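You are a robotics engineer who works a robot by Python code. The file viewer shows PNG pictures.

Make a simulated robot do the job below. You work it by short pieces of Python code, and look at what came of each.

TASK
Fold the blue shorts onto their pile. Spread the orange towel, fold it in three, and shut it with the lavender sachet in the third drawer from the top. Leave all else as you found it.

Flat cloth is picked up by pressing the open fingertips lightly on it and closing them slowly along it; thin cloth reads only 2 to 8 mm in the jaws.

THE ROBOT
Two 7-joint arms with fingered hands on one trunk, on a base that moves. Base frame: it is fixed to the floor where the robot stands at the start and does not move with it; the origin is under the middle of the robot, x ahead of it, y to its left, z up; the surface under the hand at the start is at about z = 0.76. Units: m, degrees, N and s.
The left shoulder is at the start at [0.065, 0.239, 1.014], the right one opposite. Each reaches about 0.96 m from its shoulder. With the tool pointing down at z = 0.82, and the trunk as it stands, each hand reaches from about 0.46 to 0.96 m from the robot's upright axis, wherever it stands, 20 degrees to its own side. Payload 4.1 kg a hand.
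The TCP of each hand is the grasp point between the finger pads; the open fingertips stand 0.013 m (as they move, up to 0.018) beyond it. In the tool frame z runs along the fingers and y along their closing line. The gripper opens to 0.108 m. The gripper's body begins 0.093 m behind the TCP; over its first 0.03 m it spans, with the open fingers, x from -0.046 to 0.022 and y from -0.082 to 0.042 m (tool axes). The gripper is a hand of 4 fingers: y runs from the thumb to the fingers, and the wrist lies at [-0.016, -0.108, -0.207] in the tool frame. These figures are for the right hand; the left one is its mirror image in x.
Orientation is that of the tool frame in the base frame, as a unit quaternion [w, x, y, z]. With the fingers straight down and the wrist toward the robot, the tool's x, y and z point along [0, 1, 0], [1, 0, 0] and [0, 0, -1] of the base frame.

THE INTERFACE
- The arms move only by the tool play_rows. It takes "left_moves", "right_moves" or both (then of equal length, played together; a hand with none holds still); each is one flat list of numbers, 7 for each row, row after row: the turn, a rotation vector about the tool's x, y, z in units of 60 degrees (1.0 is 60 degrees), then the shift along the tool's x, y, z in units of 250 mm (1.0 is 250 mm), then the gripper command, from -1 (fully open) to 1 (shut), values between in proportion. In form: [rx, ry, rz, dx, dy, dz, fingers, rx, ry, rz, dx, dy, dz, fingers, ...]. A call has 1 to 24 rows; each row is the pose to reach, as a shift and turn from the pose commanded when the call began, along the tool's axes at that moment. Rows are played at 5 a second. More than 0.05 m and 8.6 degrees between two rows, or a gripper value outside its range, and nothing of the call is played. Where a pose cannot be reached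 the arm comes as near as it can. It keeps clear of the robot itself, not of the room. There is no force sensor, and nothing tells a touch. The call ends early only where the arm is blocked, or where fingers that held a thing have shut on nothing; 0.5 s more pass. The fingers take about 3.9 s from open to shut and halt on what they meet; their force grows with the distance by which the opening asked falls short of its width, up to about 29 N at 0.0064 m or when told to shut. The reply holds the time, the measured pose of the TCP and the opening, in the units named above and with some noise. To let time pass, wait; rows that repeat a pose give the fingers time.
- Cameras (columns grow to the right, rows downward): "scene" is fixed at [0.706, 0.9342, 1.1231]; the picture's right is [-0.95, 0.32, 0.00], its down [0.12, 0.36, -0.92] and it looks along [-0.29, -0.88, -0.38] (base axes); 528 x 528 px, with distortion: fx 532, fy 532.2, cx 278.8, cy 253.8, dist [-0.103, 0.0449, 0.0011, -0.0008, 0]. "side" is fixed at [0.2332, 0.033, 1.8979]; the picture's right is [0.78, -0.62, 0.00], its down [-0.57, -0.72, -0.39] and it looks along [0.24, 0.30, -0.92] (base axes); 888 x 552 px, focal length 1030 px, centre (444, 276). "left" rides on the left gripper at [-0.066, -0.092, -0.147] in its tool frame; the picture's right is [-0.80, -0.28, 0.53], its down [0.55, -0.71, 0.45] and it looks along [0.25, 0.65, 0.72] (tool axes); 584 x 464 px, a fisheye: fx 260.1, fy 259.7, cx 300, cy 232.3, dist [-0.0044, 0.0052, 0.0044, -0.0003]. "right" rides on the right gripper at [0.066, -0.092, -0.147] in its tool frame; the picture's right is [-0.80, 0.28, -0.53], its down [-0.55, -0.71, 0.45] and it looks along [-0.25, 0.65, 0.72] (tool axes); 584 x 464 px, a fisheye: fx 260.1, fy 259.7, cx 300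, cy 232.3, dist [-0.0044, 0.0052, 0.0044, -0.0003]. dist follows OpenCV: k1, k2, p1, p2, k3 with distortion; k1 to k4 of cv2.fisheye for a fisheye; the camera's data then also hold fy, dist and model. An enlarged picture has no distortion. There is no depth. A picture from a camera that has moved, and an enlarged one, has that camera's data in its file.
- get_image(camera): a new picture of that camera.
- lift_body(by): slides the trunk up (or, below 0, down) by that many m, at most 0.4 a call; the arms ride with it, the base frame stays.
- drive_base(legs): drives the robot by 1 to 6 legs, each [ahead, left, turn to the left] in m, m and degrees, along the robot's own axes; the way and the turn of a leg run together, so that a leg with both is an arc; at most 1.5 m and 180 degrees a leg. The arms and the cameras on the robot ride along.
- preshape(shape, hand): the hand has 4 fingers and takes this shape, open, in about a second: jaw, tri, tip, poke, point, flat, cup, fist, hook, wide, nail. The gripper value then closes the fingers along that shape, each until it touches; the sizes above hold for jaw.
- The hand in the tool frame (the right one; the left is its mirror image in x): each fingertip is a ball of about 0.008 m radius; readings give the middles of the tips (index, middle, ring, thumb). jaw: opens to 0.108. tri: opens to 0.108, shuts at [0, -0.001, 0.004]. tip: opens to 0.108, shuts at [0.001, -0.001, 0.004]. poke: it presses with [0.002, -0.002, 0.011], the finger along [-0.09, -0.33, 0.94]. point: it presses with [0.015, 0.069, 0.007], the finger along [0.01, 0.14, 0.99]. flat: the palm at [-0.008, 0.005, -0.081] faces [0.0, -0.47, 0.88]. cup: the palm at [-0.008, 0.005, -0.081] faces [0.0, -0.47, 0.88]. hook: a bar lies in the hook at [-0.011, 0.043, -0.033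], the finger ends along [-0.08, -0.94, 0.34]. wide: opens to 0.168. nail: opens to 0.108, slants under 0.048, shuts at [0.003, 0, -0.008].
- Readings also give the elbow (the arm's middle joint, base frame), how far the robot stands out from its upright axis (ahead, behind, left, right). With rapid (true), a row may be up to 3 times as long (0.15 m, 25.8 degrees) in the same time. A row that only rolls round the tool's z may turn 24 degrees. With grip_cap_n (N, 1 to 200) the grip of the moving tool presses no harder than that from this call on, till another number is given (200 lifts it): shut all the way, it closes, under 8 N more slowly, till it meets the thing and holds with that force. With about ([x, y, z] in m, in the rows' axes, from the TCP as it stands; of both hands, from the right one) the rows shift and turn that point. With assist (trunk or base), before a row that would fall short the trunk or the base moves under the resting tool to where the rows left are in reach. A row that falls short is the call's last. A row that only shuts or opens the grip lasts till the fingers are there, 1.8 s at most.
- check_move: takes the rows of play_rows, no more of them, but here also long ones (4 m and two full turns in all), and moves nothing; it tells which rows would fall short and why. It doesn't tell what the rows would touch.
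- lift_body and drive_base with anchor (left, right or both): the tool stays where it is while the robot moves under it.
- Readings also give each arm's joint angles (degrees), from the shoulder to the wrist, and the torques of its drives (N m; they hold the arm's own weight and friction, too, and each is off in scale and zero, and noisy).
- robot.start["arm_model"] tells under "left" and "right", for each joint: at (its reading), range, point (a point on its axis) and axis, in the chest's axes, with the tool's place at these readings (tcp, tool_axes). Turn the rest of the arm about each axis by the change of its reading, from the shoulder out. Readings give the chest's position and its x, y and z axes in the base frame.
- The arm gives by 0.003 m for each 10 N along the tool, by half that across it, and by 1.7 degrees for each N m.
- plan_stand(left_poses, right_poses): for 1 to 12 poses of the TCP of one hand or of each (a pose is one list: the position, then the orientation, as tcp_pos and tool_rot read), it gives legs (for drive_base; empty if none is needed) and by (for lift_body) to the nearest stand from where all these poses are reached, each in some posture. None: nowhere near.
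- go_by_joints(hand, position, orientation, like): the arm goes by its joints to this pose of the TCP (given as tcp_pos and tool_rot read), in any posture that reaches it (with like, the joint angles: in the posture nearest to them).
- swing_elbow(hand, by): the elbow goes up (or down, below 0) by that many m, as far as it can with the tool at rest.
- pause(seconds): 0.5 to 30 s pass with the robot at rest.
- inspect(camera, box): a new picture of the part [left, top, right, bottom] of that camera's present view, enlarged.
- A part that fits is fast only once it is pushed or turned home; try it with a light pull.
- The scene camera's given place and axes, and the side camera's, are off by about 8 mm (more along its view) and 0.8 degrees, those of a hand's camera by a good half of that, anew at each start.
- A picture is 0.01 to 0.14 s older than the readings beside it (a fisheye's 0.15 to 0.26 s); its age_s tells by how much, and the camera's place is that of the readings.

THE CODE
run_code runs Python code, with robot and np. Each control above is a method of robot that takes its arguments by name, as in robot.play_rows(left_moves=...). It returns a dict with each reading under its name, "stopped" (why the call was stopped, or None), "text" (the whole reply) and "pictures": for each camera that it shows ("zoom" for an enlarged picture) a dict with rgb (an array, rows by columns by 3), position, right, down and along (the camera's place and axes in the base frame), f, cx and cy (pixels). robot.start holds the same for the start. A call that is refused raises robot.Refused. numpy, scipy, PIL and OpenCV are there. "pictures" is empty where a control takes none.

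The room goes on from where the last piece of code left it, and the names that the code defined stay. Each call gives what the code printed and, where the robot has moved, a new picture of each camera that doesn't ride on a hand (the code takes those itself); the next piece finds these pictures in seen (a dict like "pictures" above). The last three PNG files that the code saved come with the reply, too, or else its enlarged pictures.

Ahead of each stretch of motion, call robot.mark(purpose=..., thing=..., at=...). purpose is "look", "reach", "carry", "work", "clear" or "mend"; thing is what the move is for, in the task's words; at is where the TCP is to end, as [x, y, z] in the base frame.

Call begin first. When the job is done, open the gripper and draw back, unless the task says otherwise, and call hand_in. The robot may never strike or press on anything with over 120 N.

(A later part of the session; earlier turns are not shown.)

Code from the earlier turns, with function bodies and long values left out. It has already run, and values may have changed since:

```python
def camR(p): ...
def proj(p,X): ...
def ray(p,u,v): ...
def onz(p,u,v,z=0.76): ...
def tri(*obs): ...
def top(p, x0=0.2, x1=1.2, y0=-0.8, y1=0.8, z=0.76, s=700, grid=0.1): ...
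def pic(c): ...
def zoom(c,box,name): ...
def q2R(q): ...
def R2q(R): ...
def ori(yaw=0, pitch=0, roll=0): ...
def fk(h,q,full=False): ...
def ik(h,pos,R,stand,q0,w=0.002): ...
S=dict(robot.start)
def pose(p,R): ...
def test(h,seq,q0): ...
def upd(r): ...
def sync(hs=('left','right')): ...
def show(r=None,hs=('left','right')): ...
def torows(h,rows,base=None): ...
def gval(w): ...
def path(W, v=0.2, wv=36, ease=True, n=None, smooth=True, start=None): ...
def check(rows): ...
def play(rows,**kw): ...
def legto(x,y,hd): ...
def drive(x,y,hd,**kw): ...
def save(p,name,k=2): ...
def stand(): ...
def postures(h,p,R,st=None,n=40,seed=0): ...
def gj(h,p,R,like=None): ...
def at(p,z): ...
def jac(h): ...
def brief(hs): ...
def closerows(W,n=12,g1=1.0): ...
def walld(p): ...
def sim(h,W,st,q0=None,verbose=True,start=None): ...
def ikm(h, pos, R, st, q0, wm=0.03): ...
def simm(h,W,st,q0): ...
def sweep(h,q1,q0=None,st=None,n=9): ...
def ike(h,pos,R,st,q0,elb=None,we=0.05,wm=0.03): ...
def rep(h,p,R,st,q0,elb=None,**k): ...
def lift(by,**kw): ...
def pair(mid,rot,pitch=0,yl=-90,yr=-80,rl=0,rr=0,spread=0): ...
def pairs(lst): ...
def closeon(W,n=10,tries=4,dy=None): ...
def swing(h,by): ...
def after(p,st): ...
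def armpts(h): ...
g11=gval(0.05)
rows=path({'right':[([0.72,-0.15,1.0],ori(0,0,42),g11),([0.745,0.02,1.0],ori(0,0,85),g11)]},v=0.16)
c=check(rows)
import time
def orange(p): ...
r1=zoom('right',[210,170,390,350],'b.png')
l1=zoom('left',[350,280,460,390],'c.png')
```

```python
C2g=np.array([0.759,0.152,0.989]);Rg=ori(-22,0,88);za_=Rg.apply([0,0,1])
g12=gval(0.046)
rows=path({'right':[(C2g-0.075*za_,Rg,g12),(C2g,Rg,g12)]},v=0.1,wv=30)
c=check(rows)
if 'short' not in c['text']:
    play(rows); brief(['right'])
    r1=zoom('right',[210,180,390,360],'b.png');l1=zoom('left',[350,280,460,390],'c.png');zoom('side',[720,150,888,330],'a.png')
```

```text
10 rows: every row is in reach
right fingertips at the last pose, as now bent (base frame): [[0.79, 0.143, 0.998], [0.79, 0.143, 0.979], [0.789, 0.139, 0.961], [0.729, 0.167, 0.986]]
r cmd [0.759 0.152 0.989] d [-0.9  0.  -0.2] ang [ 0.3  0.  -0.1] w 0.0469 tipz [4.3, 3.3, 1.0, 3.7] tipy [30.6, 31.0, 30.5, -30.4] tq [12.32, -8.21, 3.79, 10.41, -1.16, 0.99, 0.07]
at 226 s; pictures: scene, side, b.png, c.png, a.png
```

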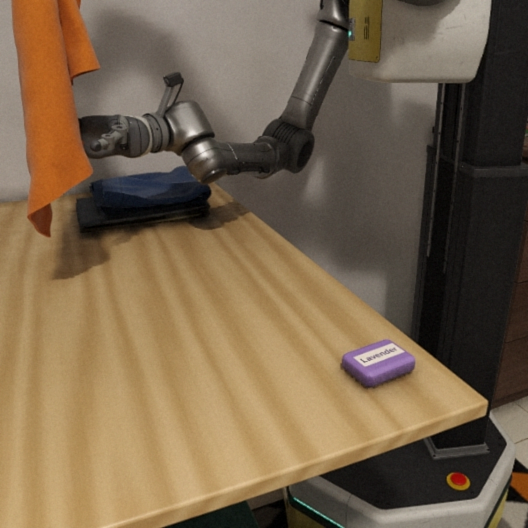

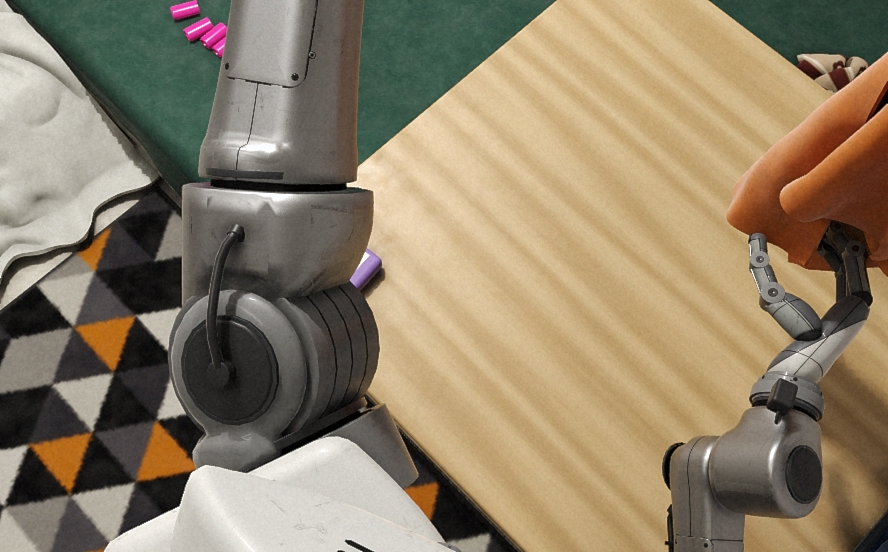

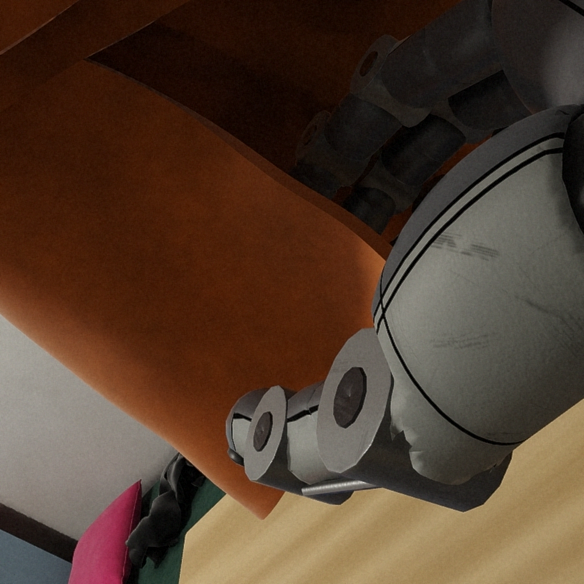

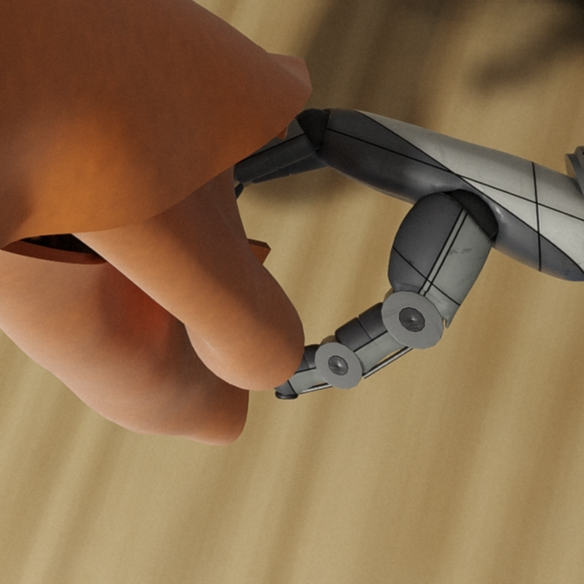

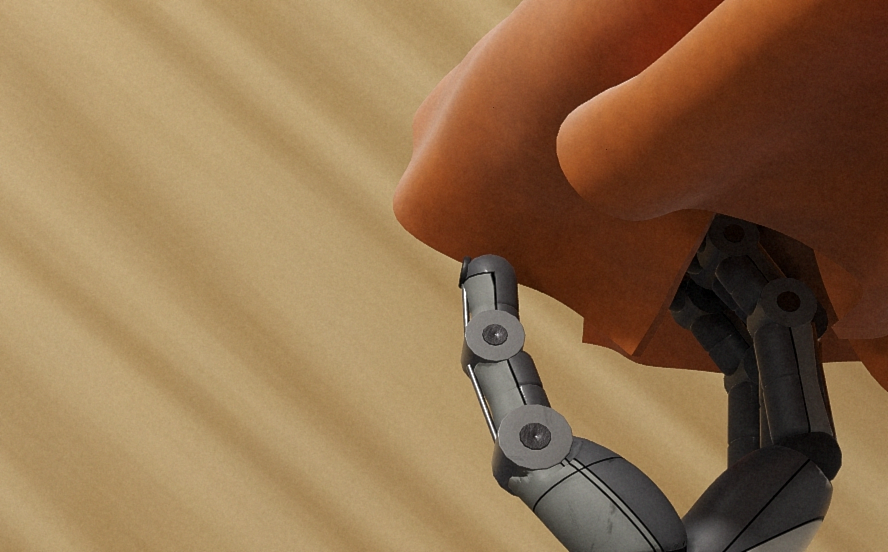

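```python
robot.mark(purpose='work',thing='orange towel: grip the second corner',at=[0.762,0.154,0.992])
closeon({'right':(C2g+[0.003,0.002,0.003],Rg)},n=9); show()
r1=zoom('right',[210,180,390,360],'b.png');zoom('side',[720,150,888,330],'a.png')
```

```text
t 230.7 stopped None base [0.1348, 0.0663, -11.6] chest [0.1462, 0.0515, 1.2469]
  left [0.7788 0.1296 1.3609] cmd [0.78 0.13 1.36] dang 0.34 w 0.0 q [123.3, 77.5, -88.2, 111.3, 104.7, -66.8, 38.9] elb [0.497, 0.495, 1.484]
    tips [[-0.0115, 0.0115, 0.0067], [0.0105, 0.0089, 0.0036], [0.0268, 0.0019, 0.0002], [-0.0035, 0.0004, 0.0017]] tq [15.08, -0.09, 9.32, -3.03, -1.72, 1.0, 0.34]
  right [0.7612 0.1537 0.9924] cmd [0.762 0.154 0.992] dang 0.3 w 0.0 q [22.6, 0.9, -50.7, 90.0, -34.9, -21.0, 139.9] elb [0.321, -0.191, 0.896]
    tips [[0.0107, 0.005, 0.0055], [-0.0141, 0.0012, 0.0027], [-0.0278, -0.0028, -0.0011], [0.001, -0.006, 0.0042]] tq [12.55, -7.95, 3.72, 9.9, -1.06, 0.98, 0.08]
at 231 s; pictures: scene, side, b.png, a.png
```

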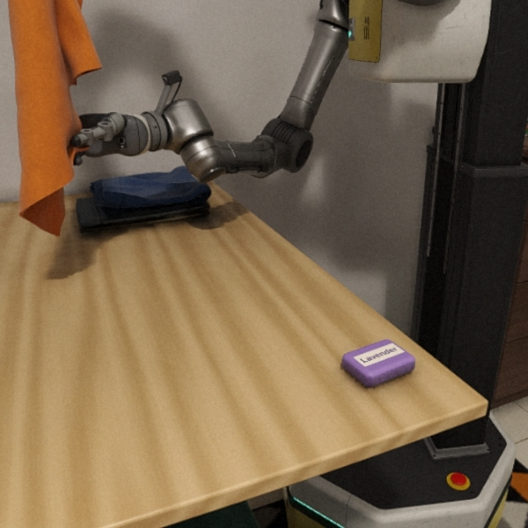

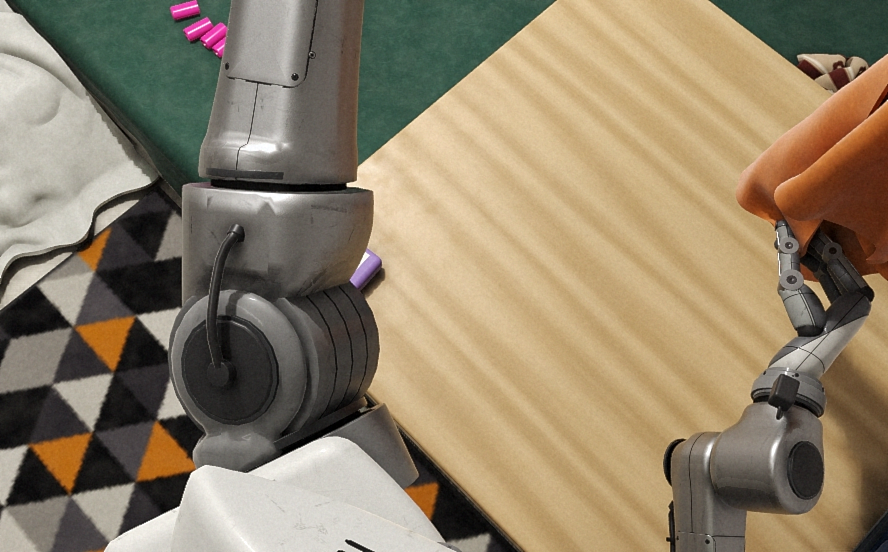

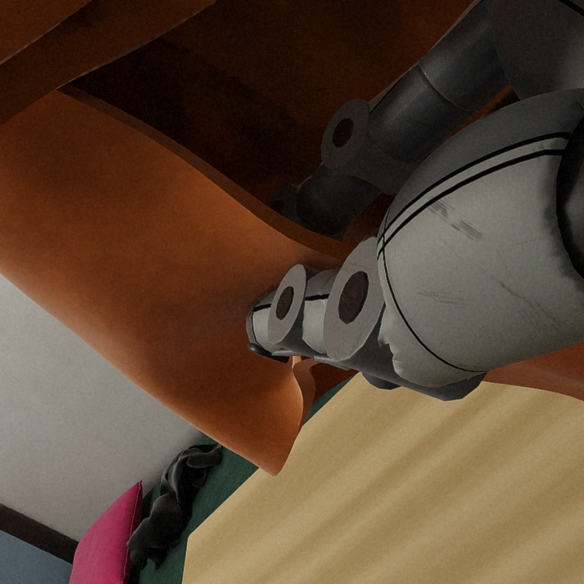

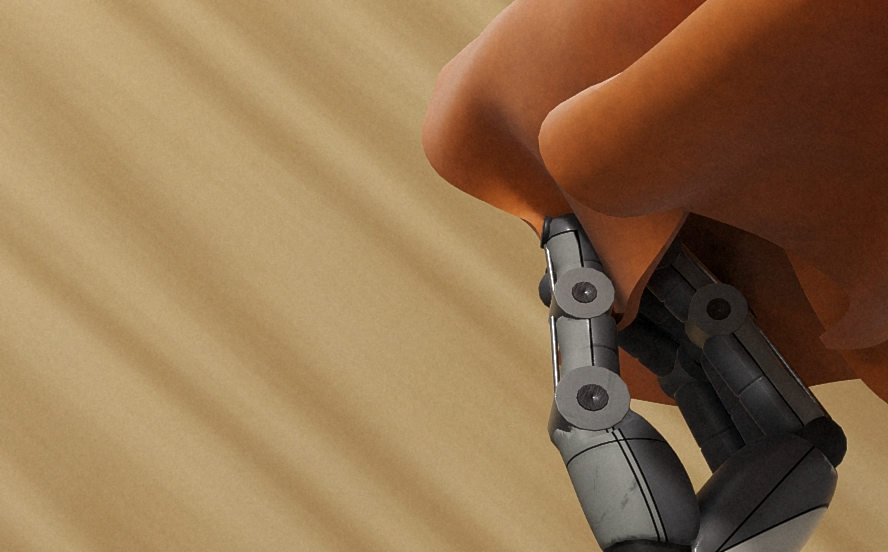

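```python
robot.mark(purpose='work',thing='orange towel: let it hang from the corner',at=[0.72,0.10,1.36])
W={'left':[([0.82,0.20,1.31],ori(-10),1),([0.83,0.29,1.24],ori(15),1),([0.78,0.33,1.17],ori(25),1)],
   'right':[([0.66,0.09,1.05],ori(-30,0,62),1),([0.63,0.07,1.19],ori(-30,0,28),1),([0.69,0.08,1.36],ori(-20,-5,0),1)]}
for a,b in zip(W['left'],W['right']): print(np.linalg.norm(np.array(a[0])-b[0]))
rows=path(W,v=0.15,wv=30); print(max(np.linalg.norm(a[0]-b[0]) for a,b in zip(rows['left'],rows['right'])))
c=check(rows)
if 'short' not in c['text']:
    play(rows); show(); print(walld(S['right_elbow']))
    Pd={c:pic(c) for c in ['left','right']};save(Pd['right'],'a.png');save(Pd['left'],'b.png')
```

```text
0.324499614791759
0.30149626863362666
0.3266496594212216
0.3635219178773554
19 rows: every row is in reach
left fingertips at the last pose, as now bent (base frame): [[0.794, 0.325, 1.165], [0.783, 0.343, 1.167], [0.77, 0.356, 1.171], [0.781, 0.328, 1.17]]
right fingertips at the last pose, as now bent (base frame): [[0.696, 0.087, 1.355], [0.685, 0.066, 1.357], [0.677, 0.054, 1.361], [0.683, 0.083, 1.357]]
t 236.2 stopped None base [0.1348, 0.0663, -11.6] chest [0.1466, 0.0523, 1.2472]
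  left [0.7782 0.3299 1.1713] cmd [0.78 0.33 1.17] dang 0.18 w 0.0 q [111.2, 93.7, -106.7, 132.7, 68.0, -78.7, 99.9] elb [0.449, 0.579, 1.413]
    tips [[-0.0115, 0.0115, 0.0067], [0.0103, 0.0078, 0.003], [0.0269, 0.0014, 0.001], [-0.0035, 0.0004, 0.0017]] tq [12.56, -1.61, 8.77, -1.2, -1.85, -0.13, 0.29]
  right [0.6891 0.0804 1.3596] cmd [0.69 0.08 1.36] dang 0.25 w 0.0 q [125.2, 27.6, -69.3, 94.8, 94.8, -100.9, 102.1] elb [0.479, -0.212, 1.507]
    tips [[0.0097, 0.006, 0.0044], [-0.0141, 0.0012, 0.0027], [-0.0278, -0.0028, -0.0011], [0.0018, -0.0031, 0.0032]] tq [16.5, 9.74, 8.1, -3.0, -1.7, 0.12, 0.16]
0.2637276341948311
at 236 s; pictures: scene, side, a.png, b.png
```

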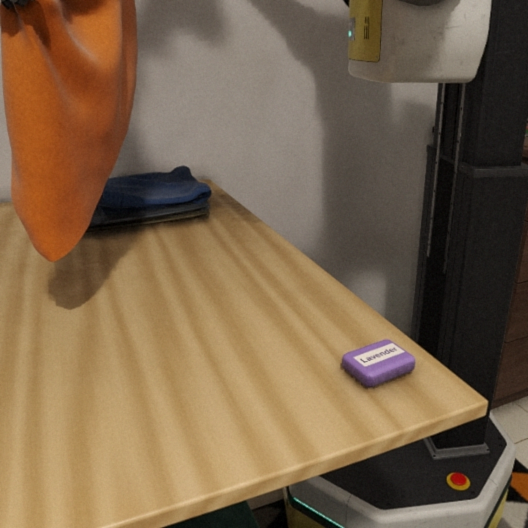

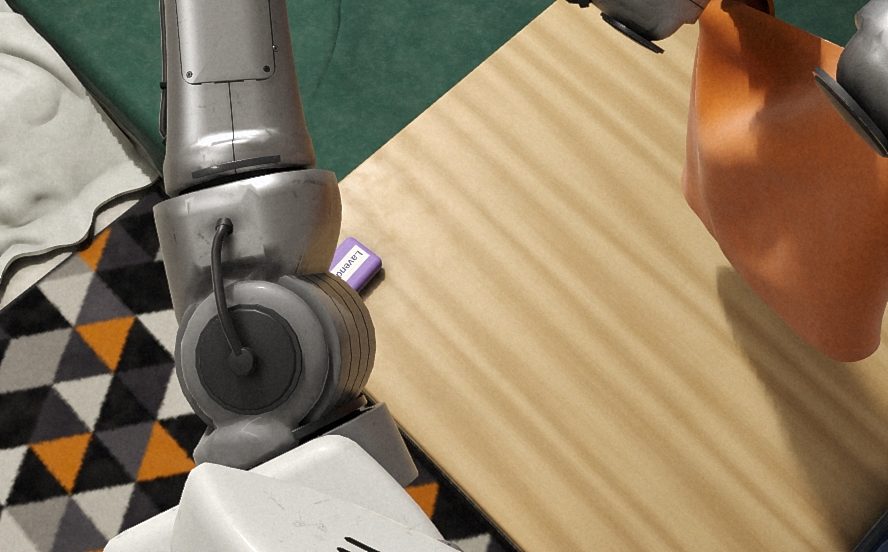

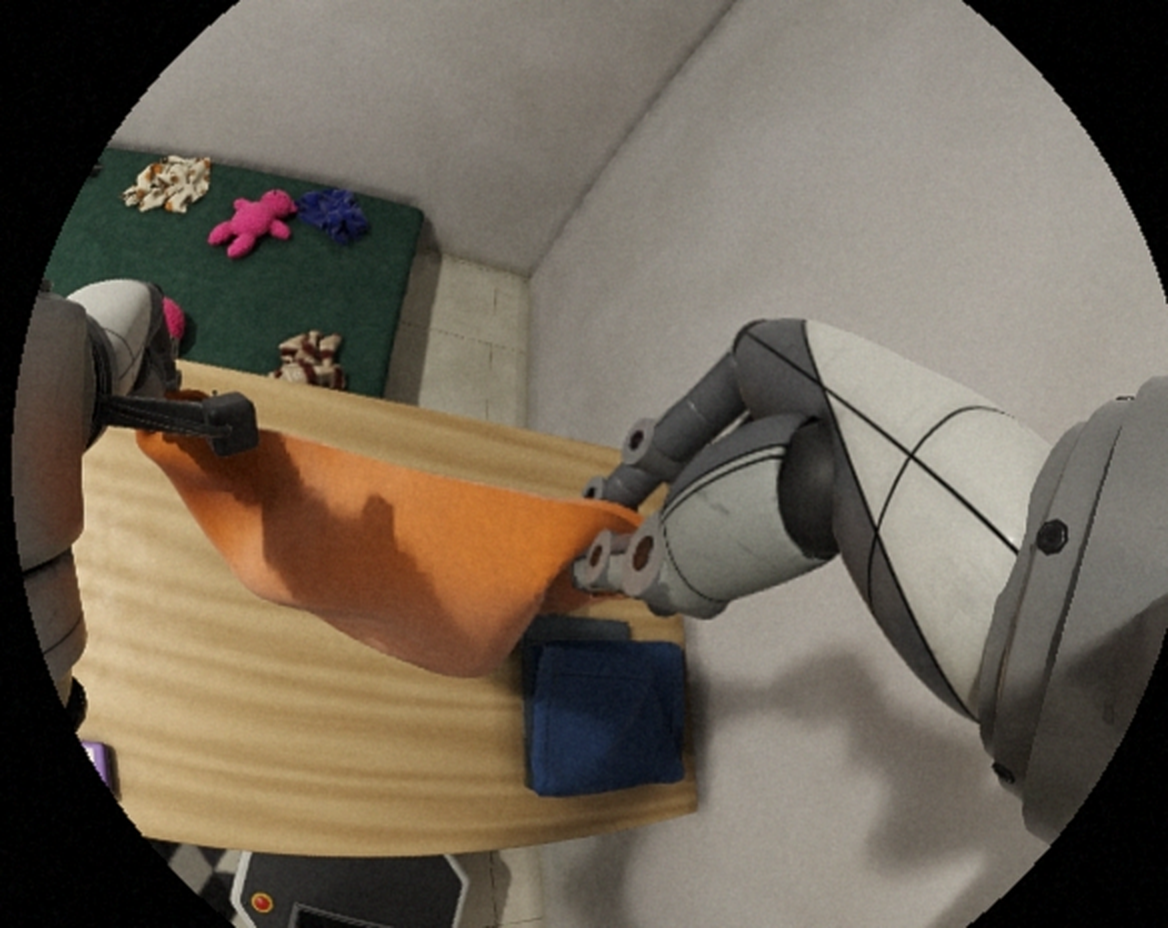

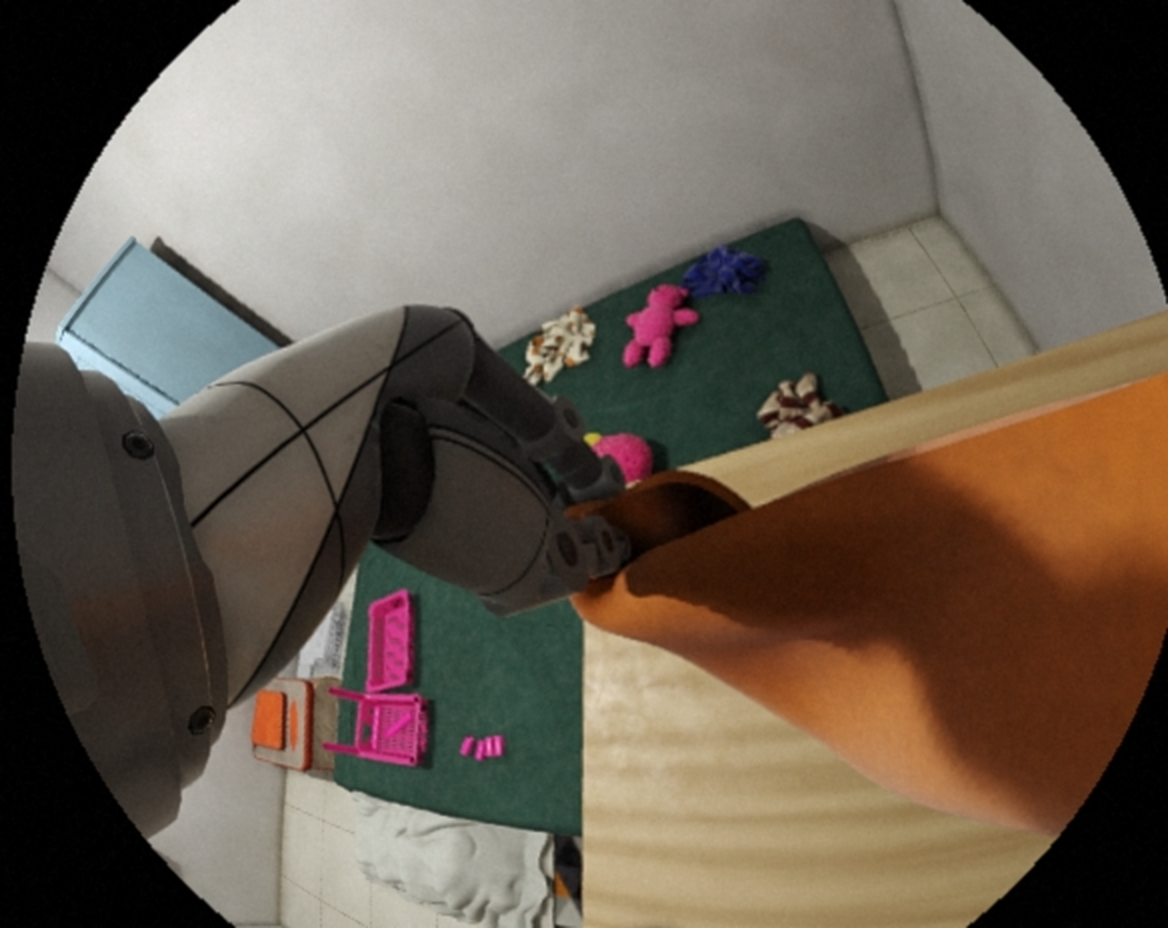

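```python
show()
PA={c:pic(c) for c in ['scene','side','left','right']}
save(PA['scene'],'a.png'); save(PA['side'],'b.png'); save(PA['left'],'c.png')
import inspect as _i
```

```text
t 236.2 stopped None base [0.1348, 0.0663, -11.6] chest [0.1466, 0.0523, 1.2472]
  left [0.7782 0.3299 1.1713] cmd [0.78 0.33 1.17] dang 0.18 w 0.0 q [111.2, 93.7, -106.7, 132.7, 68.0, -78.7, 99.9] elb [0.449, 0.579, 1.413]
    tips [[-0.0115, 0.0115, 0.0067], [0.0103, 0.0078, 0.003], [0.0269, 0.0014, 0.001], [-0.0035, 0.0004, 0.0017]] tq [12.56, -1.61, 8.77, -1.2, -1.85, -0.13, 0.29]
  right [0.6891 0.0804 1.3596] cmd [0.69 0.08 1.36] dang 0.25 w 0.0 q [125.2, 27.6, -69.3, 94.8, 94.8, -100.9, 102.1] elb [0.479, -0.212, 1.507]
    tips [[0.0097, 0.006, 0.0044], [-0.0141, 0.0012, 0.0027], [-0.0278, -0.0028, -0.0011], [0.0018, -0.0031, 0.0032]] tq [16.5, 9.74, 8.1, -3.0, -1.7, 0.12, 0.16]
at 240 s; pictures: a.png, b.png, c.png
```

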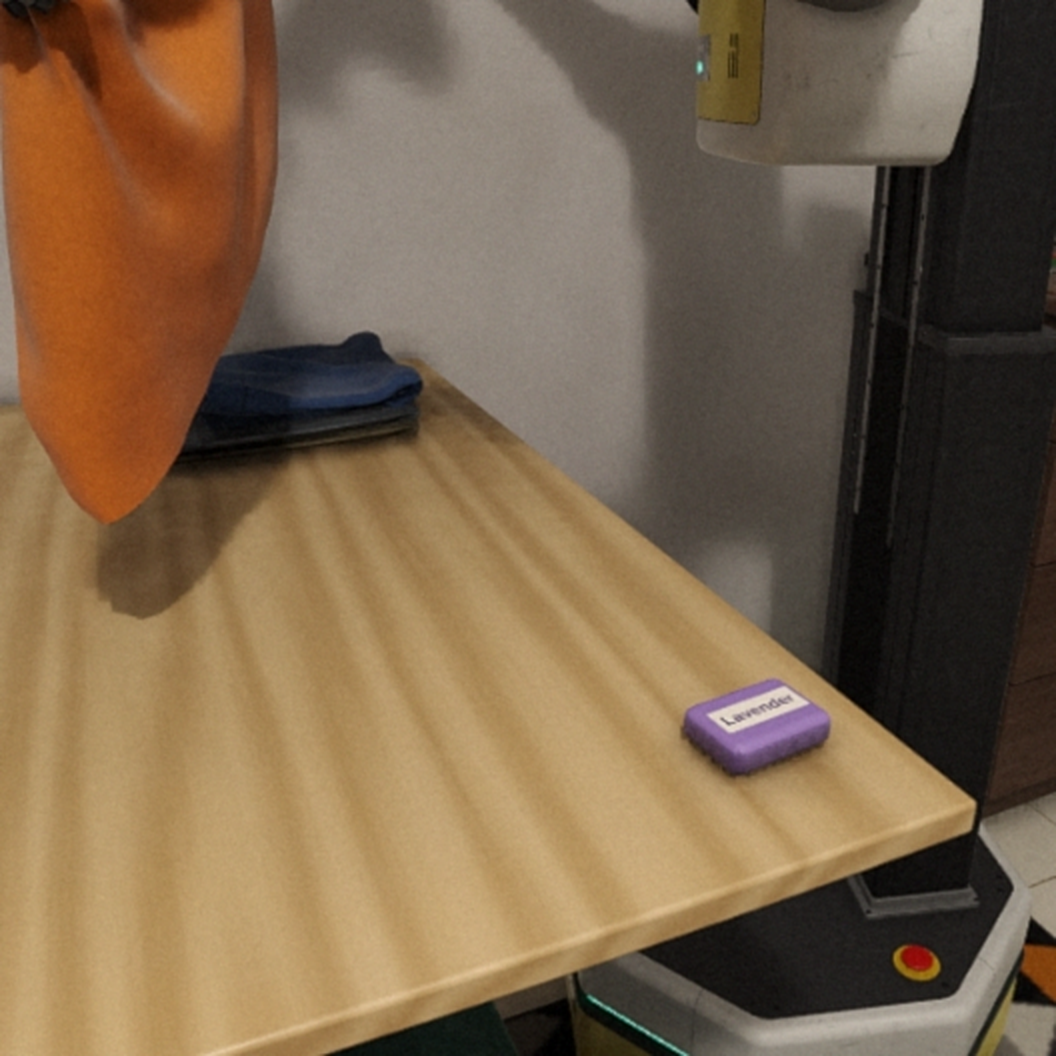

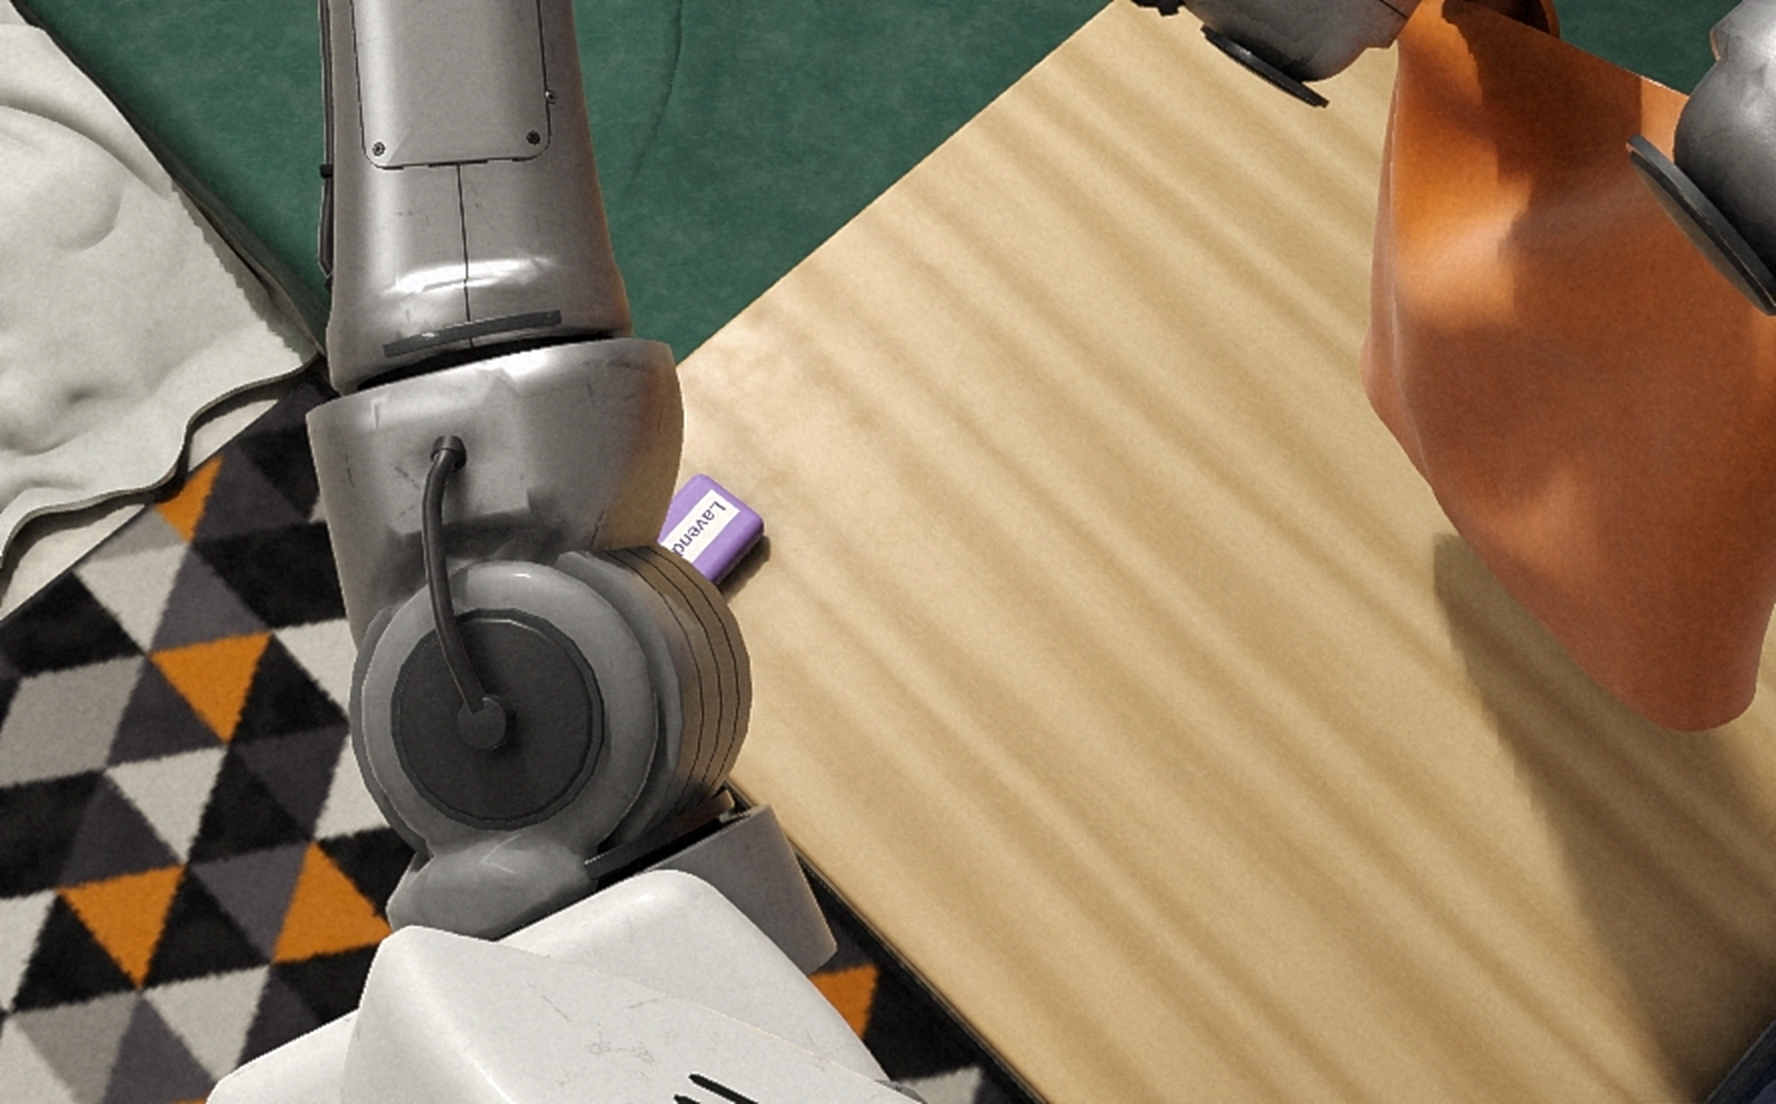

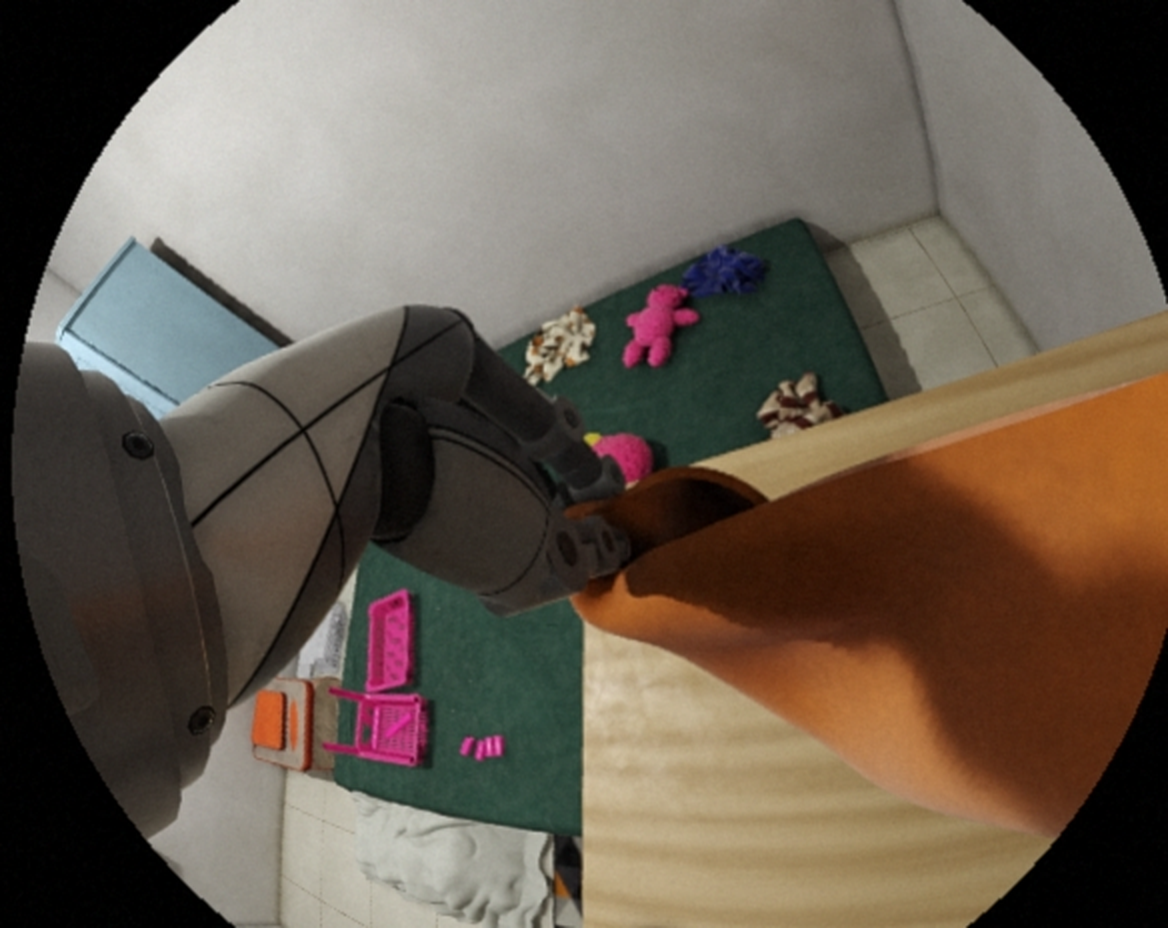

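```python
save(PA['right'],'a.png')
zoom('left',[220,170,420,370],'b.png')
zoom('scene',[0,0,270,270],'c.png')
print(ori(25)); print(ori(-20,-5,0))
```

```text
Rotation.from_matrix(array([[-0.42261826,  0.90630779,  0.        ],
                            [ 0.90630779,  0.42261826,  0.        ],
                            [ 0.        ,  0.        , -1.        ]]))
Rotation.from_matrix(array([[ 0.34202014,  0.93611681, -0.08189961],
                            [ 0.93969262, -0.34071865,  0.02980902],
                            [ 0.        , -0.08715574, -0.9961947 ]]))
at 240 s; pictures: a.png, b.png, c.png
```

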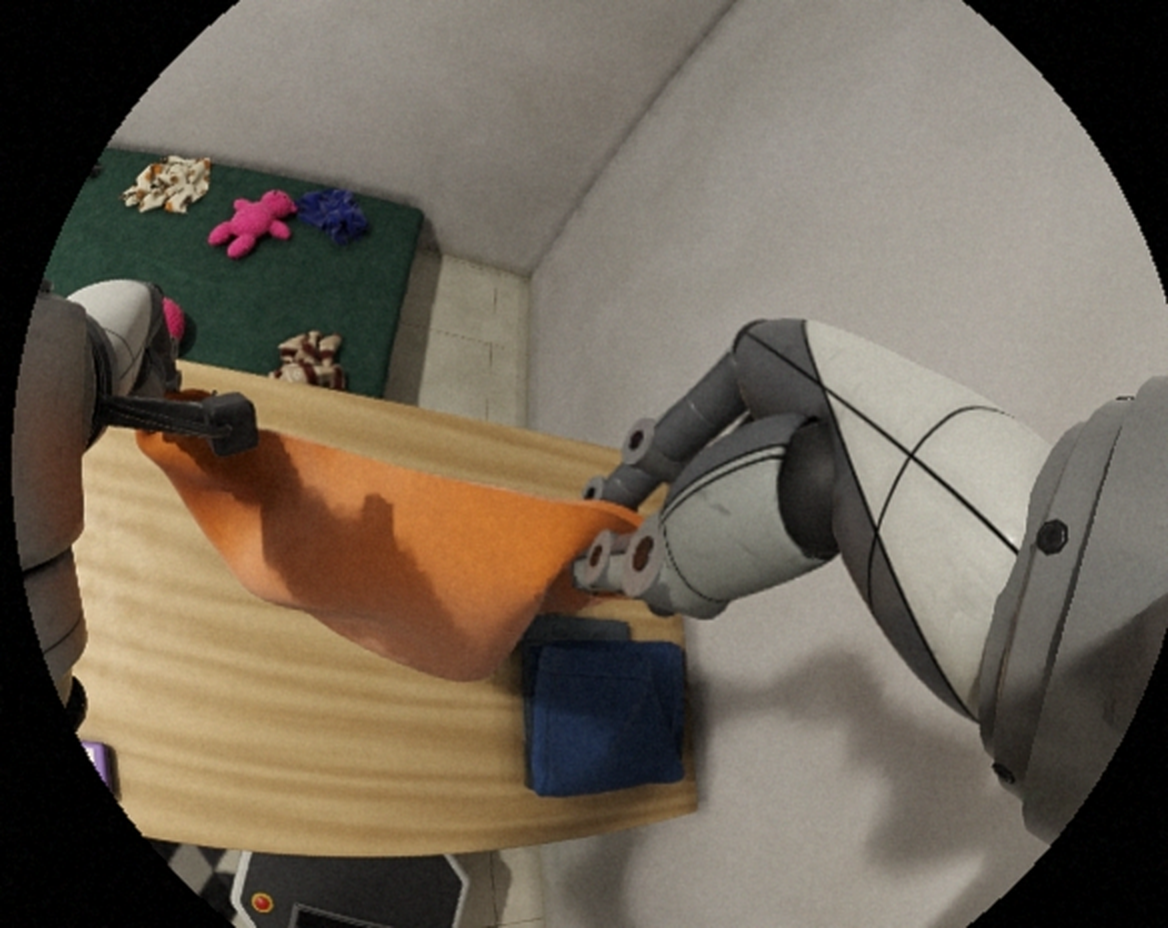

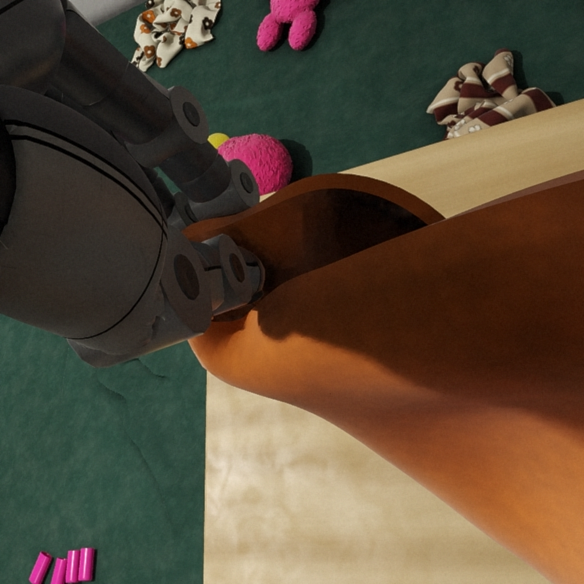

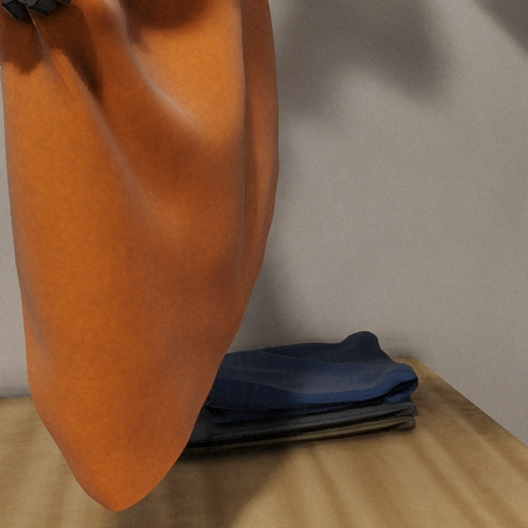

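```python
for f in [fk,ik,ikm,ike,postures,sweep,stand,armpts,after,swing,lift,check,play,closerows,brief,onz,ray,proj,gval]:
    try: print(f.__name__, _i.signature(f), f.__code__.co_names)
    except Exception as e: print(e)
print(stand())
for h in ['left','right']:
    print(h,[j['range'] for j in robot.start['arm_model'][h]['joints']] if 'joints' in robot.start['arm_model'][h] else robot.start['arm_model'][h])
print(S.keys())
```

```text
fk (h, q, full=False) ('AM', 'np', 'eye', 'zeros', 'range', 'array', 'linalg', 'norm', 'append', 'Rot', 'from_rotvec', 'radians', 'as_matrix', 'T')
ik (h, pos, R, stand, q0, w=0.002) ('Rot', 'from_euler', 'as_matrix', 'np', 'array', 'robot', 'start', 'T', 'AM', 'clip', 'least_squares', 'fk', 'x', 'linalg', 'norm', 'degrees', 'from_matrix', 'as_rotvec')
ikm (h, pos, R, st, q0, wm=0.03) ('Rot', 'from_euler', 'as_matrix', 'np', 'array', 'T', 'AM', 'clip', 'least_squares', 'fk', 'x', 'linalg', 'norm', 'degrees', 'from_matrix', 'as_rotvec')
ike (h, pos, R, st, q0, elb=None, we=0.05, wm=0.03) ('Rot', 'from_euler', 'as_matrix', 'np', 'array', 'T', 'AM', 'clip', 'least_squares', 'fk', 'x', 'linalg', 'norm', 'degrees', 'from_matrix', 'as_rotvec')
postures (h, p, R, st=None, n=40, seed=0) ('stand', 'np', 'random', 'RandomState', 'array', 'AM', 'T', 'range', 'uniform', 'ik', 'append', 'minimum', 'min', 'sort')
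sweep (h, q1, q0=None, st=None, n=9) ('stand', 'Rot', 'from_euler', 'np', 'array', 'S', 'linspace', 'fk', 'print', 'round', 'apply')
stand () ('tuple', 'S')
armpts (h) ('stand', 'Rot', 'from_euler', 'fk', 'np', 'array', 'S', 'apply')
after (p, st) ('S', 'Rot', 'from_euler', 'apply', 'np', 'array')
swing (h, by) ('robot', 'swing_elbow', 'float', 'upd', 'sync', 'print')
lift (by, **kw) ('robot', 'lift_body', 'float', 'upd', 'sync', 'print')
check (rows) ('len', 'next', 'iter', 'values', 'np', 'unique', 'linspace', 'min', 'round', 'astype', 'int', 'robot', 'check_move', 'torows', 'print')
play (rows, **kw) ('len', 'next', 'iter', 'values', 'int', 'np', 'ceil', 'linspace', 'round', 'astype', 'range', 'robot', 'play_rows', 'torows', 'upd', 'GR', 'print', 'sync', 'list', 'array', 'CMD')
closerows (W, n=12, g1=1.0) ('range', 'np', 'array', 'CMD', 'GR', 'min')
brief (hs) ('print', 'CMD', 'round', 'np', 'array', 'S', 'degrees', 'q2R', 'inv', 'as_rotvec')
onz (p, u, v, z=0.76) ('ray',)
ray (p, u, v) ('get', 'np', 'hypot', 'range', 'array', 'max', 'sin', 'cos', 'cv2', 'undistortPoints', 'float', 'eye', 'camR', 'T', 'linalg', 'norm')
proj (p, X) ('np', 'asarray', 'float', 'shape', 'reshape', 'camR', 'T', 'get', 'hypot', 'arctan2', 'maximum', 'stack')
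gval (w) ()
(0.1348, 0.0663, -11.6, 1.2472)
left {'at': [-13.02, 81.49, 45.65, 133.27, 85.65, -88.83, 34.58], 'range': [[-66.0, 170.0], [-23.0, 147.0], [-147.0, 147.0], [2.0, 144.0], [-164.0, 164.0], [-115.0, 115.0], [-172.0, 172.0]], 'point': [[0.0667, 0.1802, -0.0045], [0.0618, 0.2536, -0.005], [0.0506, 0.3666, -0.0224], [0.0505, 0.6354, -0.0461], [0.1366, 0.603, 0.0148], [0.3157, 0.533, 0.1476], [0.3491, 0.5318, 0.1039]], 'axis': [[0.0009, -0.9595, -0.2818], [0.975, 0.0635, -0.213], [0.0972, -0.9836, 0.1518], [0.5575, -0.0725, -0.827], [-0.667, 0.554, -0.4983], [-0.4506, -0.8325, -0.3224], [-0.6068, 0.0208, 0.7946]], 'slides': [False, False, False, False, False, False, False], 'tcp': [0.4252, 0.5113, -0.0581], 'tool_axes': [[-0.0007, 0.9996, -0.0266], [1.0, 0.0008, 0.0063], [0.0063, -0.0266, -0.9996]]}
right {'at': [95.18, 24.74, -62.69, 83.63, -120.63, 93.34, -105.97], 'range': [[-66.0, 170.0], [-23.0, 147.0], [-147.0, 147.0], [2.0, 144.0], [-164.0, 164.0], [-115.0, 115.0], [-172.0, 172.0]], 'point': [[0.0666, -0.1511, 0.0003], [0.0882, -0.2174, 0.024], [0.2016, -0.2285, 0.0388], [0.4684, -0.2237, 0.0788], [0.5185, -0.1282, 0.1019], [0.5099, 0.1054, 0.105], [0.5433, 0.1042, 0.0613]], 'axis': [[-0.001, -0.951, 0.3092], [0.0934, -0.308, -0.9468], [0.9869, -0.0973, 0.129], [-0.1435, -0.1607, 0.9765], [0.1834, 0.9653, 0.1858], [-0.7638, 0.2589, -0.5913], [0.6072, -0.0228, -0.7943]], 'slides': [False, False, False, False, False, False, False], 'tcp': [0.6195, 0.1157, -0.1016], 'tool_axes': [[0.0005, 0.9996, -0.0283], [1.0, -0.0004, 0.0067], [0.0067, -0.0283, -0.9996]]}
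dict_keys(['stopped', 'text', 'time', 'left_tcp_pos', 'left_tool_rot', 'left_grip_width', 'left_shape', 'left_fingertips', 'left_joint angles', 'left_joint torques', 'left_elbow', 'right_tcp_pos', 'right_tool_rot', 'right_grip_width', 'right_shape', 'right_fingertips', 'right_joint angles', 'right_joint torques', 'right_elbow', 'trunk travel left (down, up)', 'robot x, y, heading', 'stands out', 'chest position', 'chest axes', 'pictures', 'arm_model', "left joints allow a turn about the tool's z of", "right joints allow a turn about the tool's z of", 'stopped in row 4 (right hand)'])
at 240 s; pictures: none, as the robot has not moved
```

```python
qL=S['left_joint angles']; qR=S['right_joint angles']
st0=stand()
print('hang')
for st in [st0,(0.14,0.22,15,1.247)]:
    print(st)
    hd=st[2]
    c,s_=np.cos(np.radians(hd)),np.sin(np.radians(hd))
    W=lambda a,l,z:np.array([st[0]+a*c-l*s_,st[1]+a*s_+l*c,z])
    q=qR
    for yw,ro in [(20,-20),(55,-35),(90,-50)]:
        r=rep('right',W(0.72,0.03,1.45),ori(hd+yw,0,ro),st,q); 
        q=r if r is not None else q
    q=qL
    for yw,ro,p in [(-10,15,W(0.58,0.3,1.12)),(-50,40,W(0.52,0.2,1.08)),(-90,70,W(0.50,0.08,1.03)),(-90,70,W(0.60,0.05,1.03))]:
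        r=rep('left',p,ori(hd+yw,0,ro),st,q)
        q=r if r is not None else q
```

```text
hang
(0.1348, 0.0663, -11.6, 1.2472)
  r [ 0.85 -0.05  1.45] q [131.  30. -92.  64.  97. -80.  34.] marg 35 err 0.0 elb [ 0.46 -0.2   1.54] wr [ 0.73 -0.01  1.65] wall 0.28 0.44
  r [ 0.85 -0.05  1.45] q [125.  41. -83.  81.  89. -67.   8.] marg 45 err 0.0 elb [ 0.46 -0.27  1.52] wr [ 0.69 -0.05  1.62] wall 0.2 0.41
  r [ 0.85 -0.05  1.45] q [114.  51. -72.  93.  91. -50. -27.] marg 51 err 0.0 elb [ 0.45 -0.36  1.48] wr [ 0.68 -0.12  1.59] wall 0.12 0.33
  l [0.76 0.24 1.12] q [ 113.   82. -118.  137.   54.  -61.   74.] marg 7 err 0.0 elb [0.51 0.55 1.42] wr [0.65 0.25 1.32] wall 1.01 0.7
  l [0.68 0.16 1.08] q [ 123.   63. -146.  143.    9.  -51.   79.] marg 1 err 0.028 elb [0.55 0.45 1.47] wr [0.56 0.2  1.25] wall 0.91 0.66
  l [0.64 0.04 1.03] q [  82.   55. -126.  141.  -39.  -69.   44.] marg 3 err 0.0 elb [0.62 0.45 1.26] wr [0.47 0.19 1.11] wall 0.9 0.66
  l [ 0.73 -0.01  1.03] q [  80.   54. -113.  125.  -30.  -53.   43.] marg 19 err 0.0 elb [0.63 0.44 1.25] wr [0.57 0.14 1.11] wall 0.89 0.6
(0.14, 0.22, 15, 1.247)
  r [0.83 0.44 1.45] q [131.  30. -92.  64.  97. -80.  34.] marg 35 err 0.0 elb [0.55 0.13 1.54] wr [0.7  0.42 1.65] wall 0.6 0.87
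  r [0.83 0.44 1.45] q [125.  41. -83.  81.  89. -67.   8.] marg 45 err 0.0 elb [0.58 0.06 1.52] wr [0.69 0.37 1.62] wall 0.52 0.82
  r [0.83 0.44 1.45] q [114.  51. -72.  93.  91. -50. -27.] marg 51 err 0.0 elb [ 0.61 -0.02  1.48] wr [0.71 0.29 1.59] wall 0.44 0.74
  l [0.62 0.66 1.12] q [ 113.   82. -118.  137.   54.  -61.   74.] marg 7 err 0.0 elb [0.26 0.82 1.42] wr [0.52 0.61 1.32] wall 1.31 1.08
  l [0.59 0.55 1.08] q [ 123.   63. -146.  143.    9.  -50.   79.] marg 1 err 0.028 elb [0.34 0.75 1.47] wr [0.47 0.53 1.25] wall 1.23 1.0
  l [0.6  0.43 1.03] q [  82.   55. -126.  141.  -39.  -69.   44.] marg 3 err 0.0 elb [0.41 0.78 1.26] wr [0.39 0.48 1.11] wall 1.26 0.96
  l [0.71 0.42 1.03] q [  80.   54. -113.  125.  -30.  -53.   43.] marg 19 err 0.0 elb [0.42 0.77 1.25] wr [0.49 0.48 1.11] wall 1.25 0.95
at 240 s; pictures: none, as the robot has not moved
```

```python
r=ikm('left',np.array([0.7,0.3,1.0]),ori(-84),st0,qL); print(r)
RNG=np.array(robot.start['arm_model']['left']['range'])
def marg(q): q=np.array(q); return np.minimum(q-RNG[:,0],RNG[:,1]-q).min()
ex=np.array([np.cos(np.radians(6)),np.sin(np.radians(6)),0]); ey=np.array([-ex[1],ex[0],0]); ez=np.array([0,0,1.])
```

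```text
(array([  89.25073668,   92.86935839, -102.6376936 ,  123.61084874,
        121.68070067,  -36.53492162,  -45.04525354]), np.float64(4.9503144426462975e-06), np.float64(0.0017127020746249078), [array([0.23968698, 0.22566453, 1.2427    ]), array([0.27446693, 0.28745674, 1.2622933 ]), array([0.32367352, 0.38650683, 1.29335759]), array([0.46653136, 0.60644916, 1.35685681]), array([0.54669635, 0.54143289, 1.31789221]), array([0.70189811, 0.4099249 , 1.20286739]), array([0.70536991, 0.37695359, 1.15896375])])
at 240 s; pictures: none, as the robot has not moved
```

```python
import itertools,time
def chain(h,poses,st,q0):
    q=np.array(q0,float); m=999; e=0; qs=[]
    for p,R in poses:
        r=ikm(h,np.array(p),R,st,q); q=r[0]; m=min(m,marg(q)); e=max(e,r[1]); qs.append((q,r[3]))
    return m,e,qs
ctr=np.array([0.71,0.23,0])
qL0=[80,54,-113,125,-30,-53,43]; qR0=[114,51,-72,93,91,-50,-27]
t=time.time()
for d in [+1,-1]:
  for st in [(0.14,0.22,15,1.13),(0.10,0.15,15,1.13),(0.14,0.15,30,1.13),(0.14,0.3,10,1.13),(0.14,0.22,25,1.05),(0.10,0.28,15,1.05)]:
    L=[];Rr=[]
    for s,z,pit in [(-0.16,1.11,0),(0,0.95,15),(0.15,0.79,30)]:
        c=ctr+ey*s*d+ez*z
        L.append((c-0.225*ex,ori(-84,pit*d,15))); Rr.append((c+0.225*ex,ori(96,-pit*d,0)))
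    a=chain('left',L,st,qL0); b=chain('right',Rr,st,qR0)
    print(d,st,'L',round(a[0]),round(a[1],3),'R',round(b[0]),round(b[1],3), np.round(a[2][-1][0]),np.round(b[2][-1][0]))
print(time.time()-t)
```

```text
1 (0.14, 0.22, 15, 1.13) L 9 0.0 R 19 0.014 [  80.   57. -124.  122. -104.  -24.  152.] [ 83.   4. -74.  21.  90. -72. -50.]
1 (0.1, 0.15, 15, 1.13) L 1 0.013 R 15 0.045 [ -0.  25.  -8. 135.  83. -80. -57.] [ 85.   1. -77.  21.  90. -61. -47.]
1 (0.14, 0.15, 30, 1.13) L 18 0.0 R 19 0.004 [ 42.  54. -76. 112. -49.  30.  80.] [ 80.  15. -72.  21.  91. -75. -46.]
1 (0.14, 0.3, 10, 1.13) L 10 0.0 R 7 0.007 [  66.   53. -116.  127.  -69.  -23.  111.] [ 83.   4. -73.  21.  90. -75. -55.]
1 (0.14, 0.22, 25, 1.05) L 7 0.0 R 19 0.0 [ 105.   43. -134.  123. -100.  -33.  165.] [ 90.  27. -92.  45. 111. -73. -39.]
1 (0.1, 0.28, 15, 1.05) L 18 0.0 R 8 0.021 [  76.   56. -104.  126.  -79.   -8.  134.] [ 88.  11. -70.  21.  91. -79. -55.]
-1 (0.14, 0.22, 15, 1.13) L 1 0.0 R 19 0.007 [ 145.  -22. -123.   86.  -28.   18.  160.] [ 59.  33.   1.  21.  90. -94. -97.]
-1 (0.1, 0.15, 15, 1.13) L 8 0.0 R 19 0.027 [ 140.  -15. -131.   93.  -29.   12.  153.] [ 62.  29.  -2.  21.  90. -85. -95.]
-1 (0.14, 0.15, 30, 1.13) L 1 0.0 R 36 0.0 [ 144.  -22. -116.   87.  -42.   19.  160.] [ 38.  54. -18.  50. 124. -79. -85.]
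-1 (0.14, 0.3, 10, 1.13) L 6 0.0 R 19 0.02 [100. -17. -94.  91.  73. -68.  31.] [ 60.  34.  -1.  21.  90. -95. -99.]
-1 (0.14, 0.22, 25, 1.05) L 5 0.0 R 30 0.0 [ 151.  -18. -111.   83.  -30.   28.  155.] [ 45.  59. -22.  49. 128. -85. -83.]
-1 (0.1, 0.28, 15, 1.05) L 4 0.0 R 4 0.02 [ 142.  -19. -116.   71.  -31.   37.  158.] [ 64.  40.   2.  21.  90. -97. -93.]
4.993669509887695
at 240 s; pictures: none, as the robot has not moved
```

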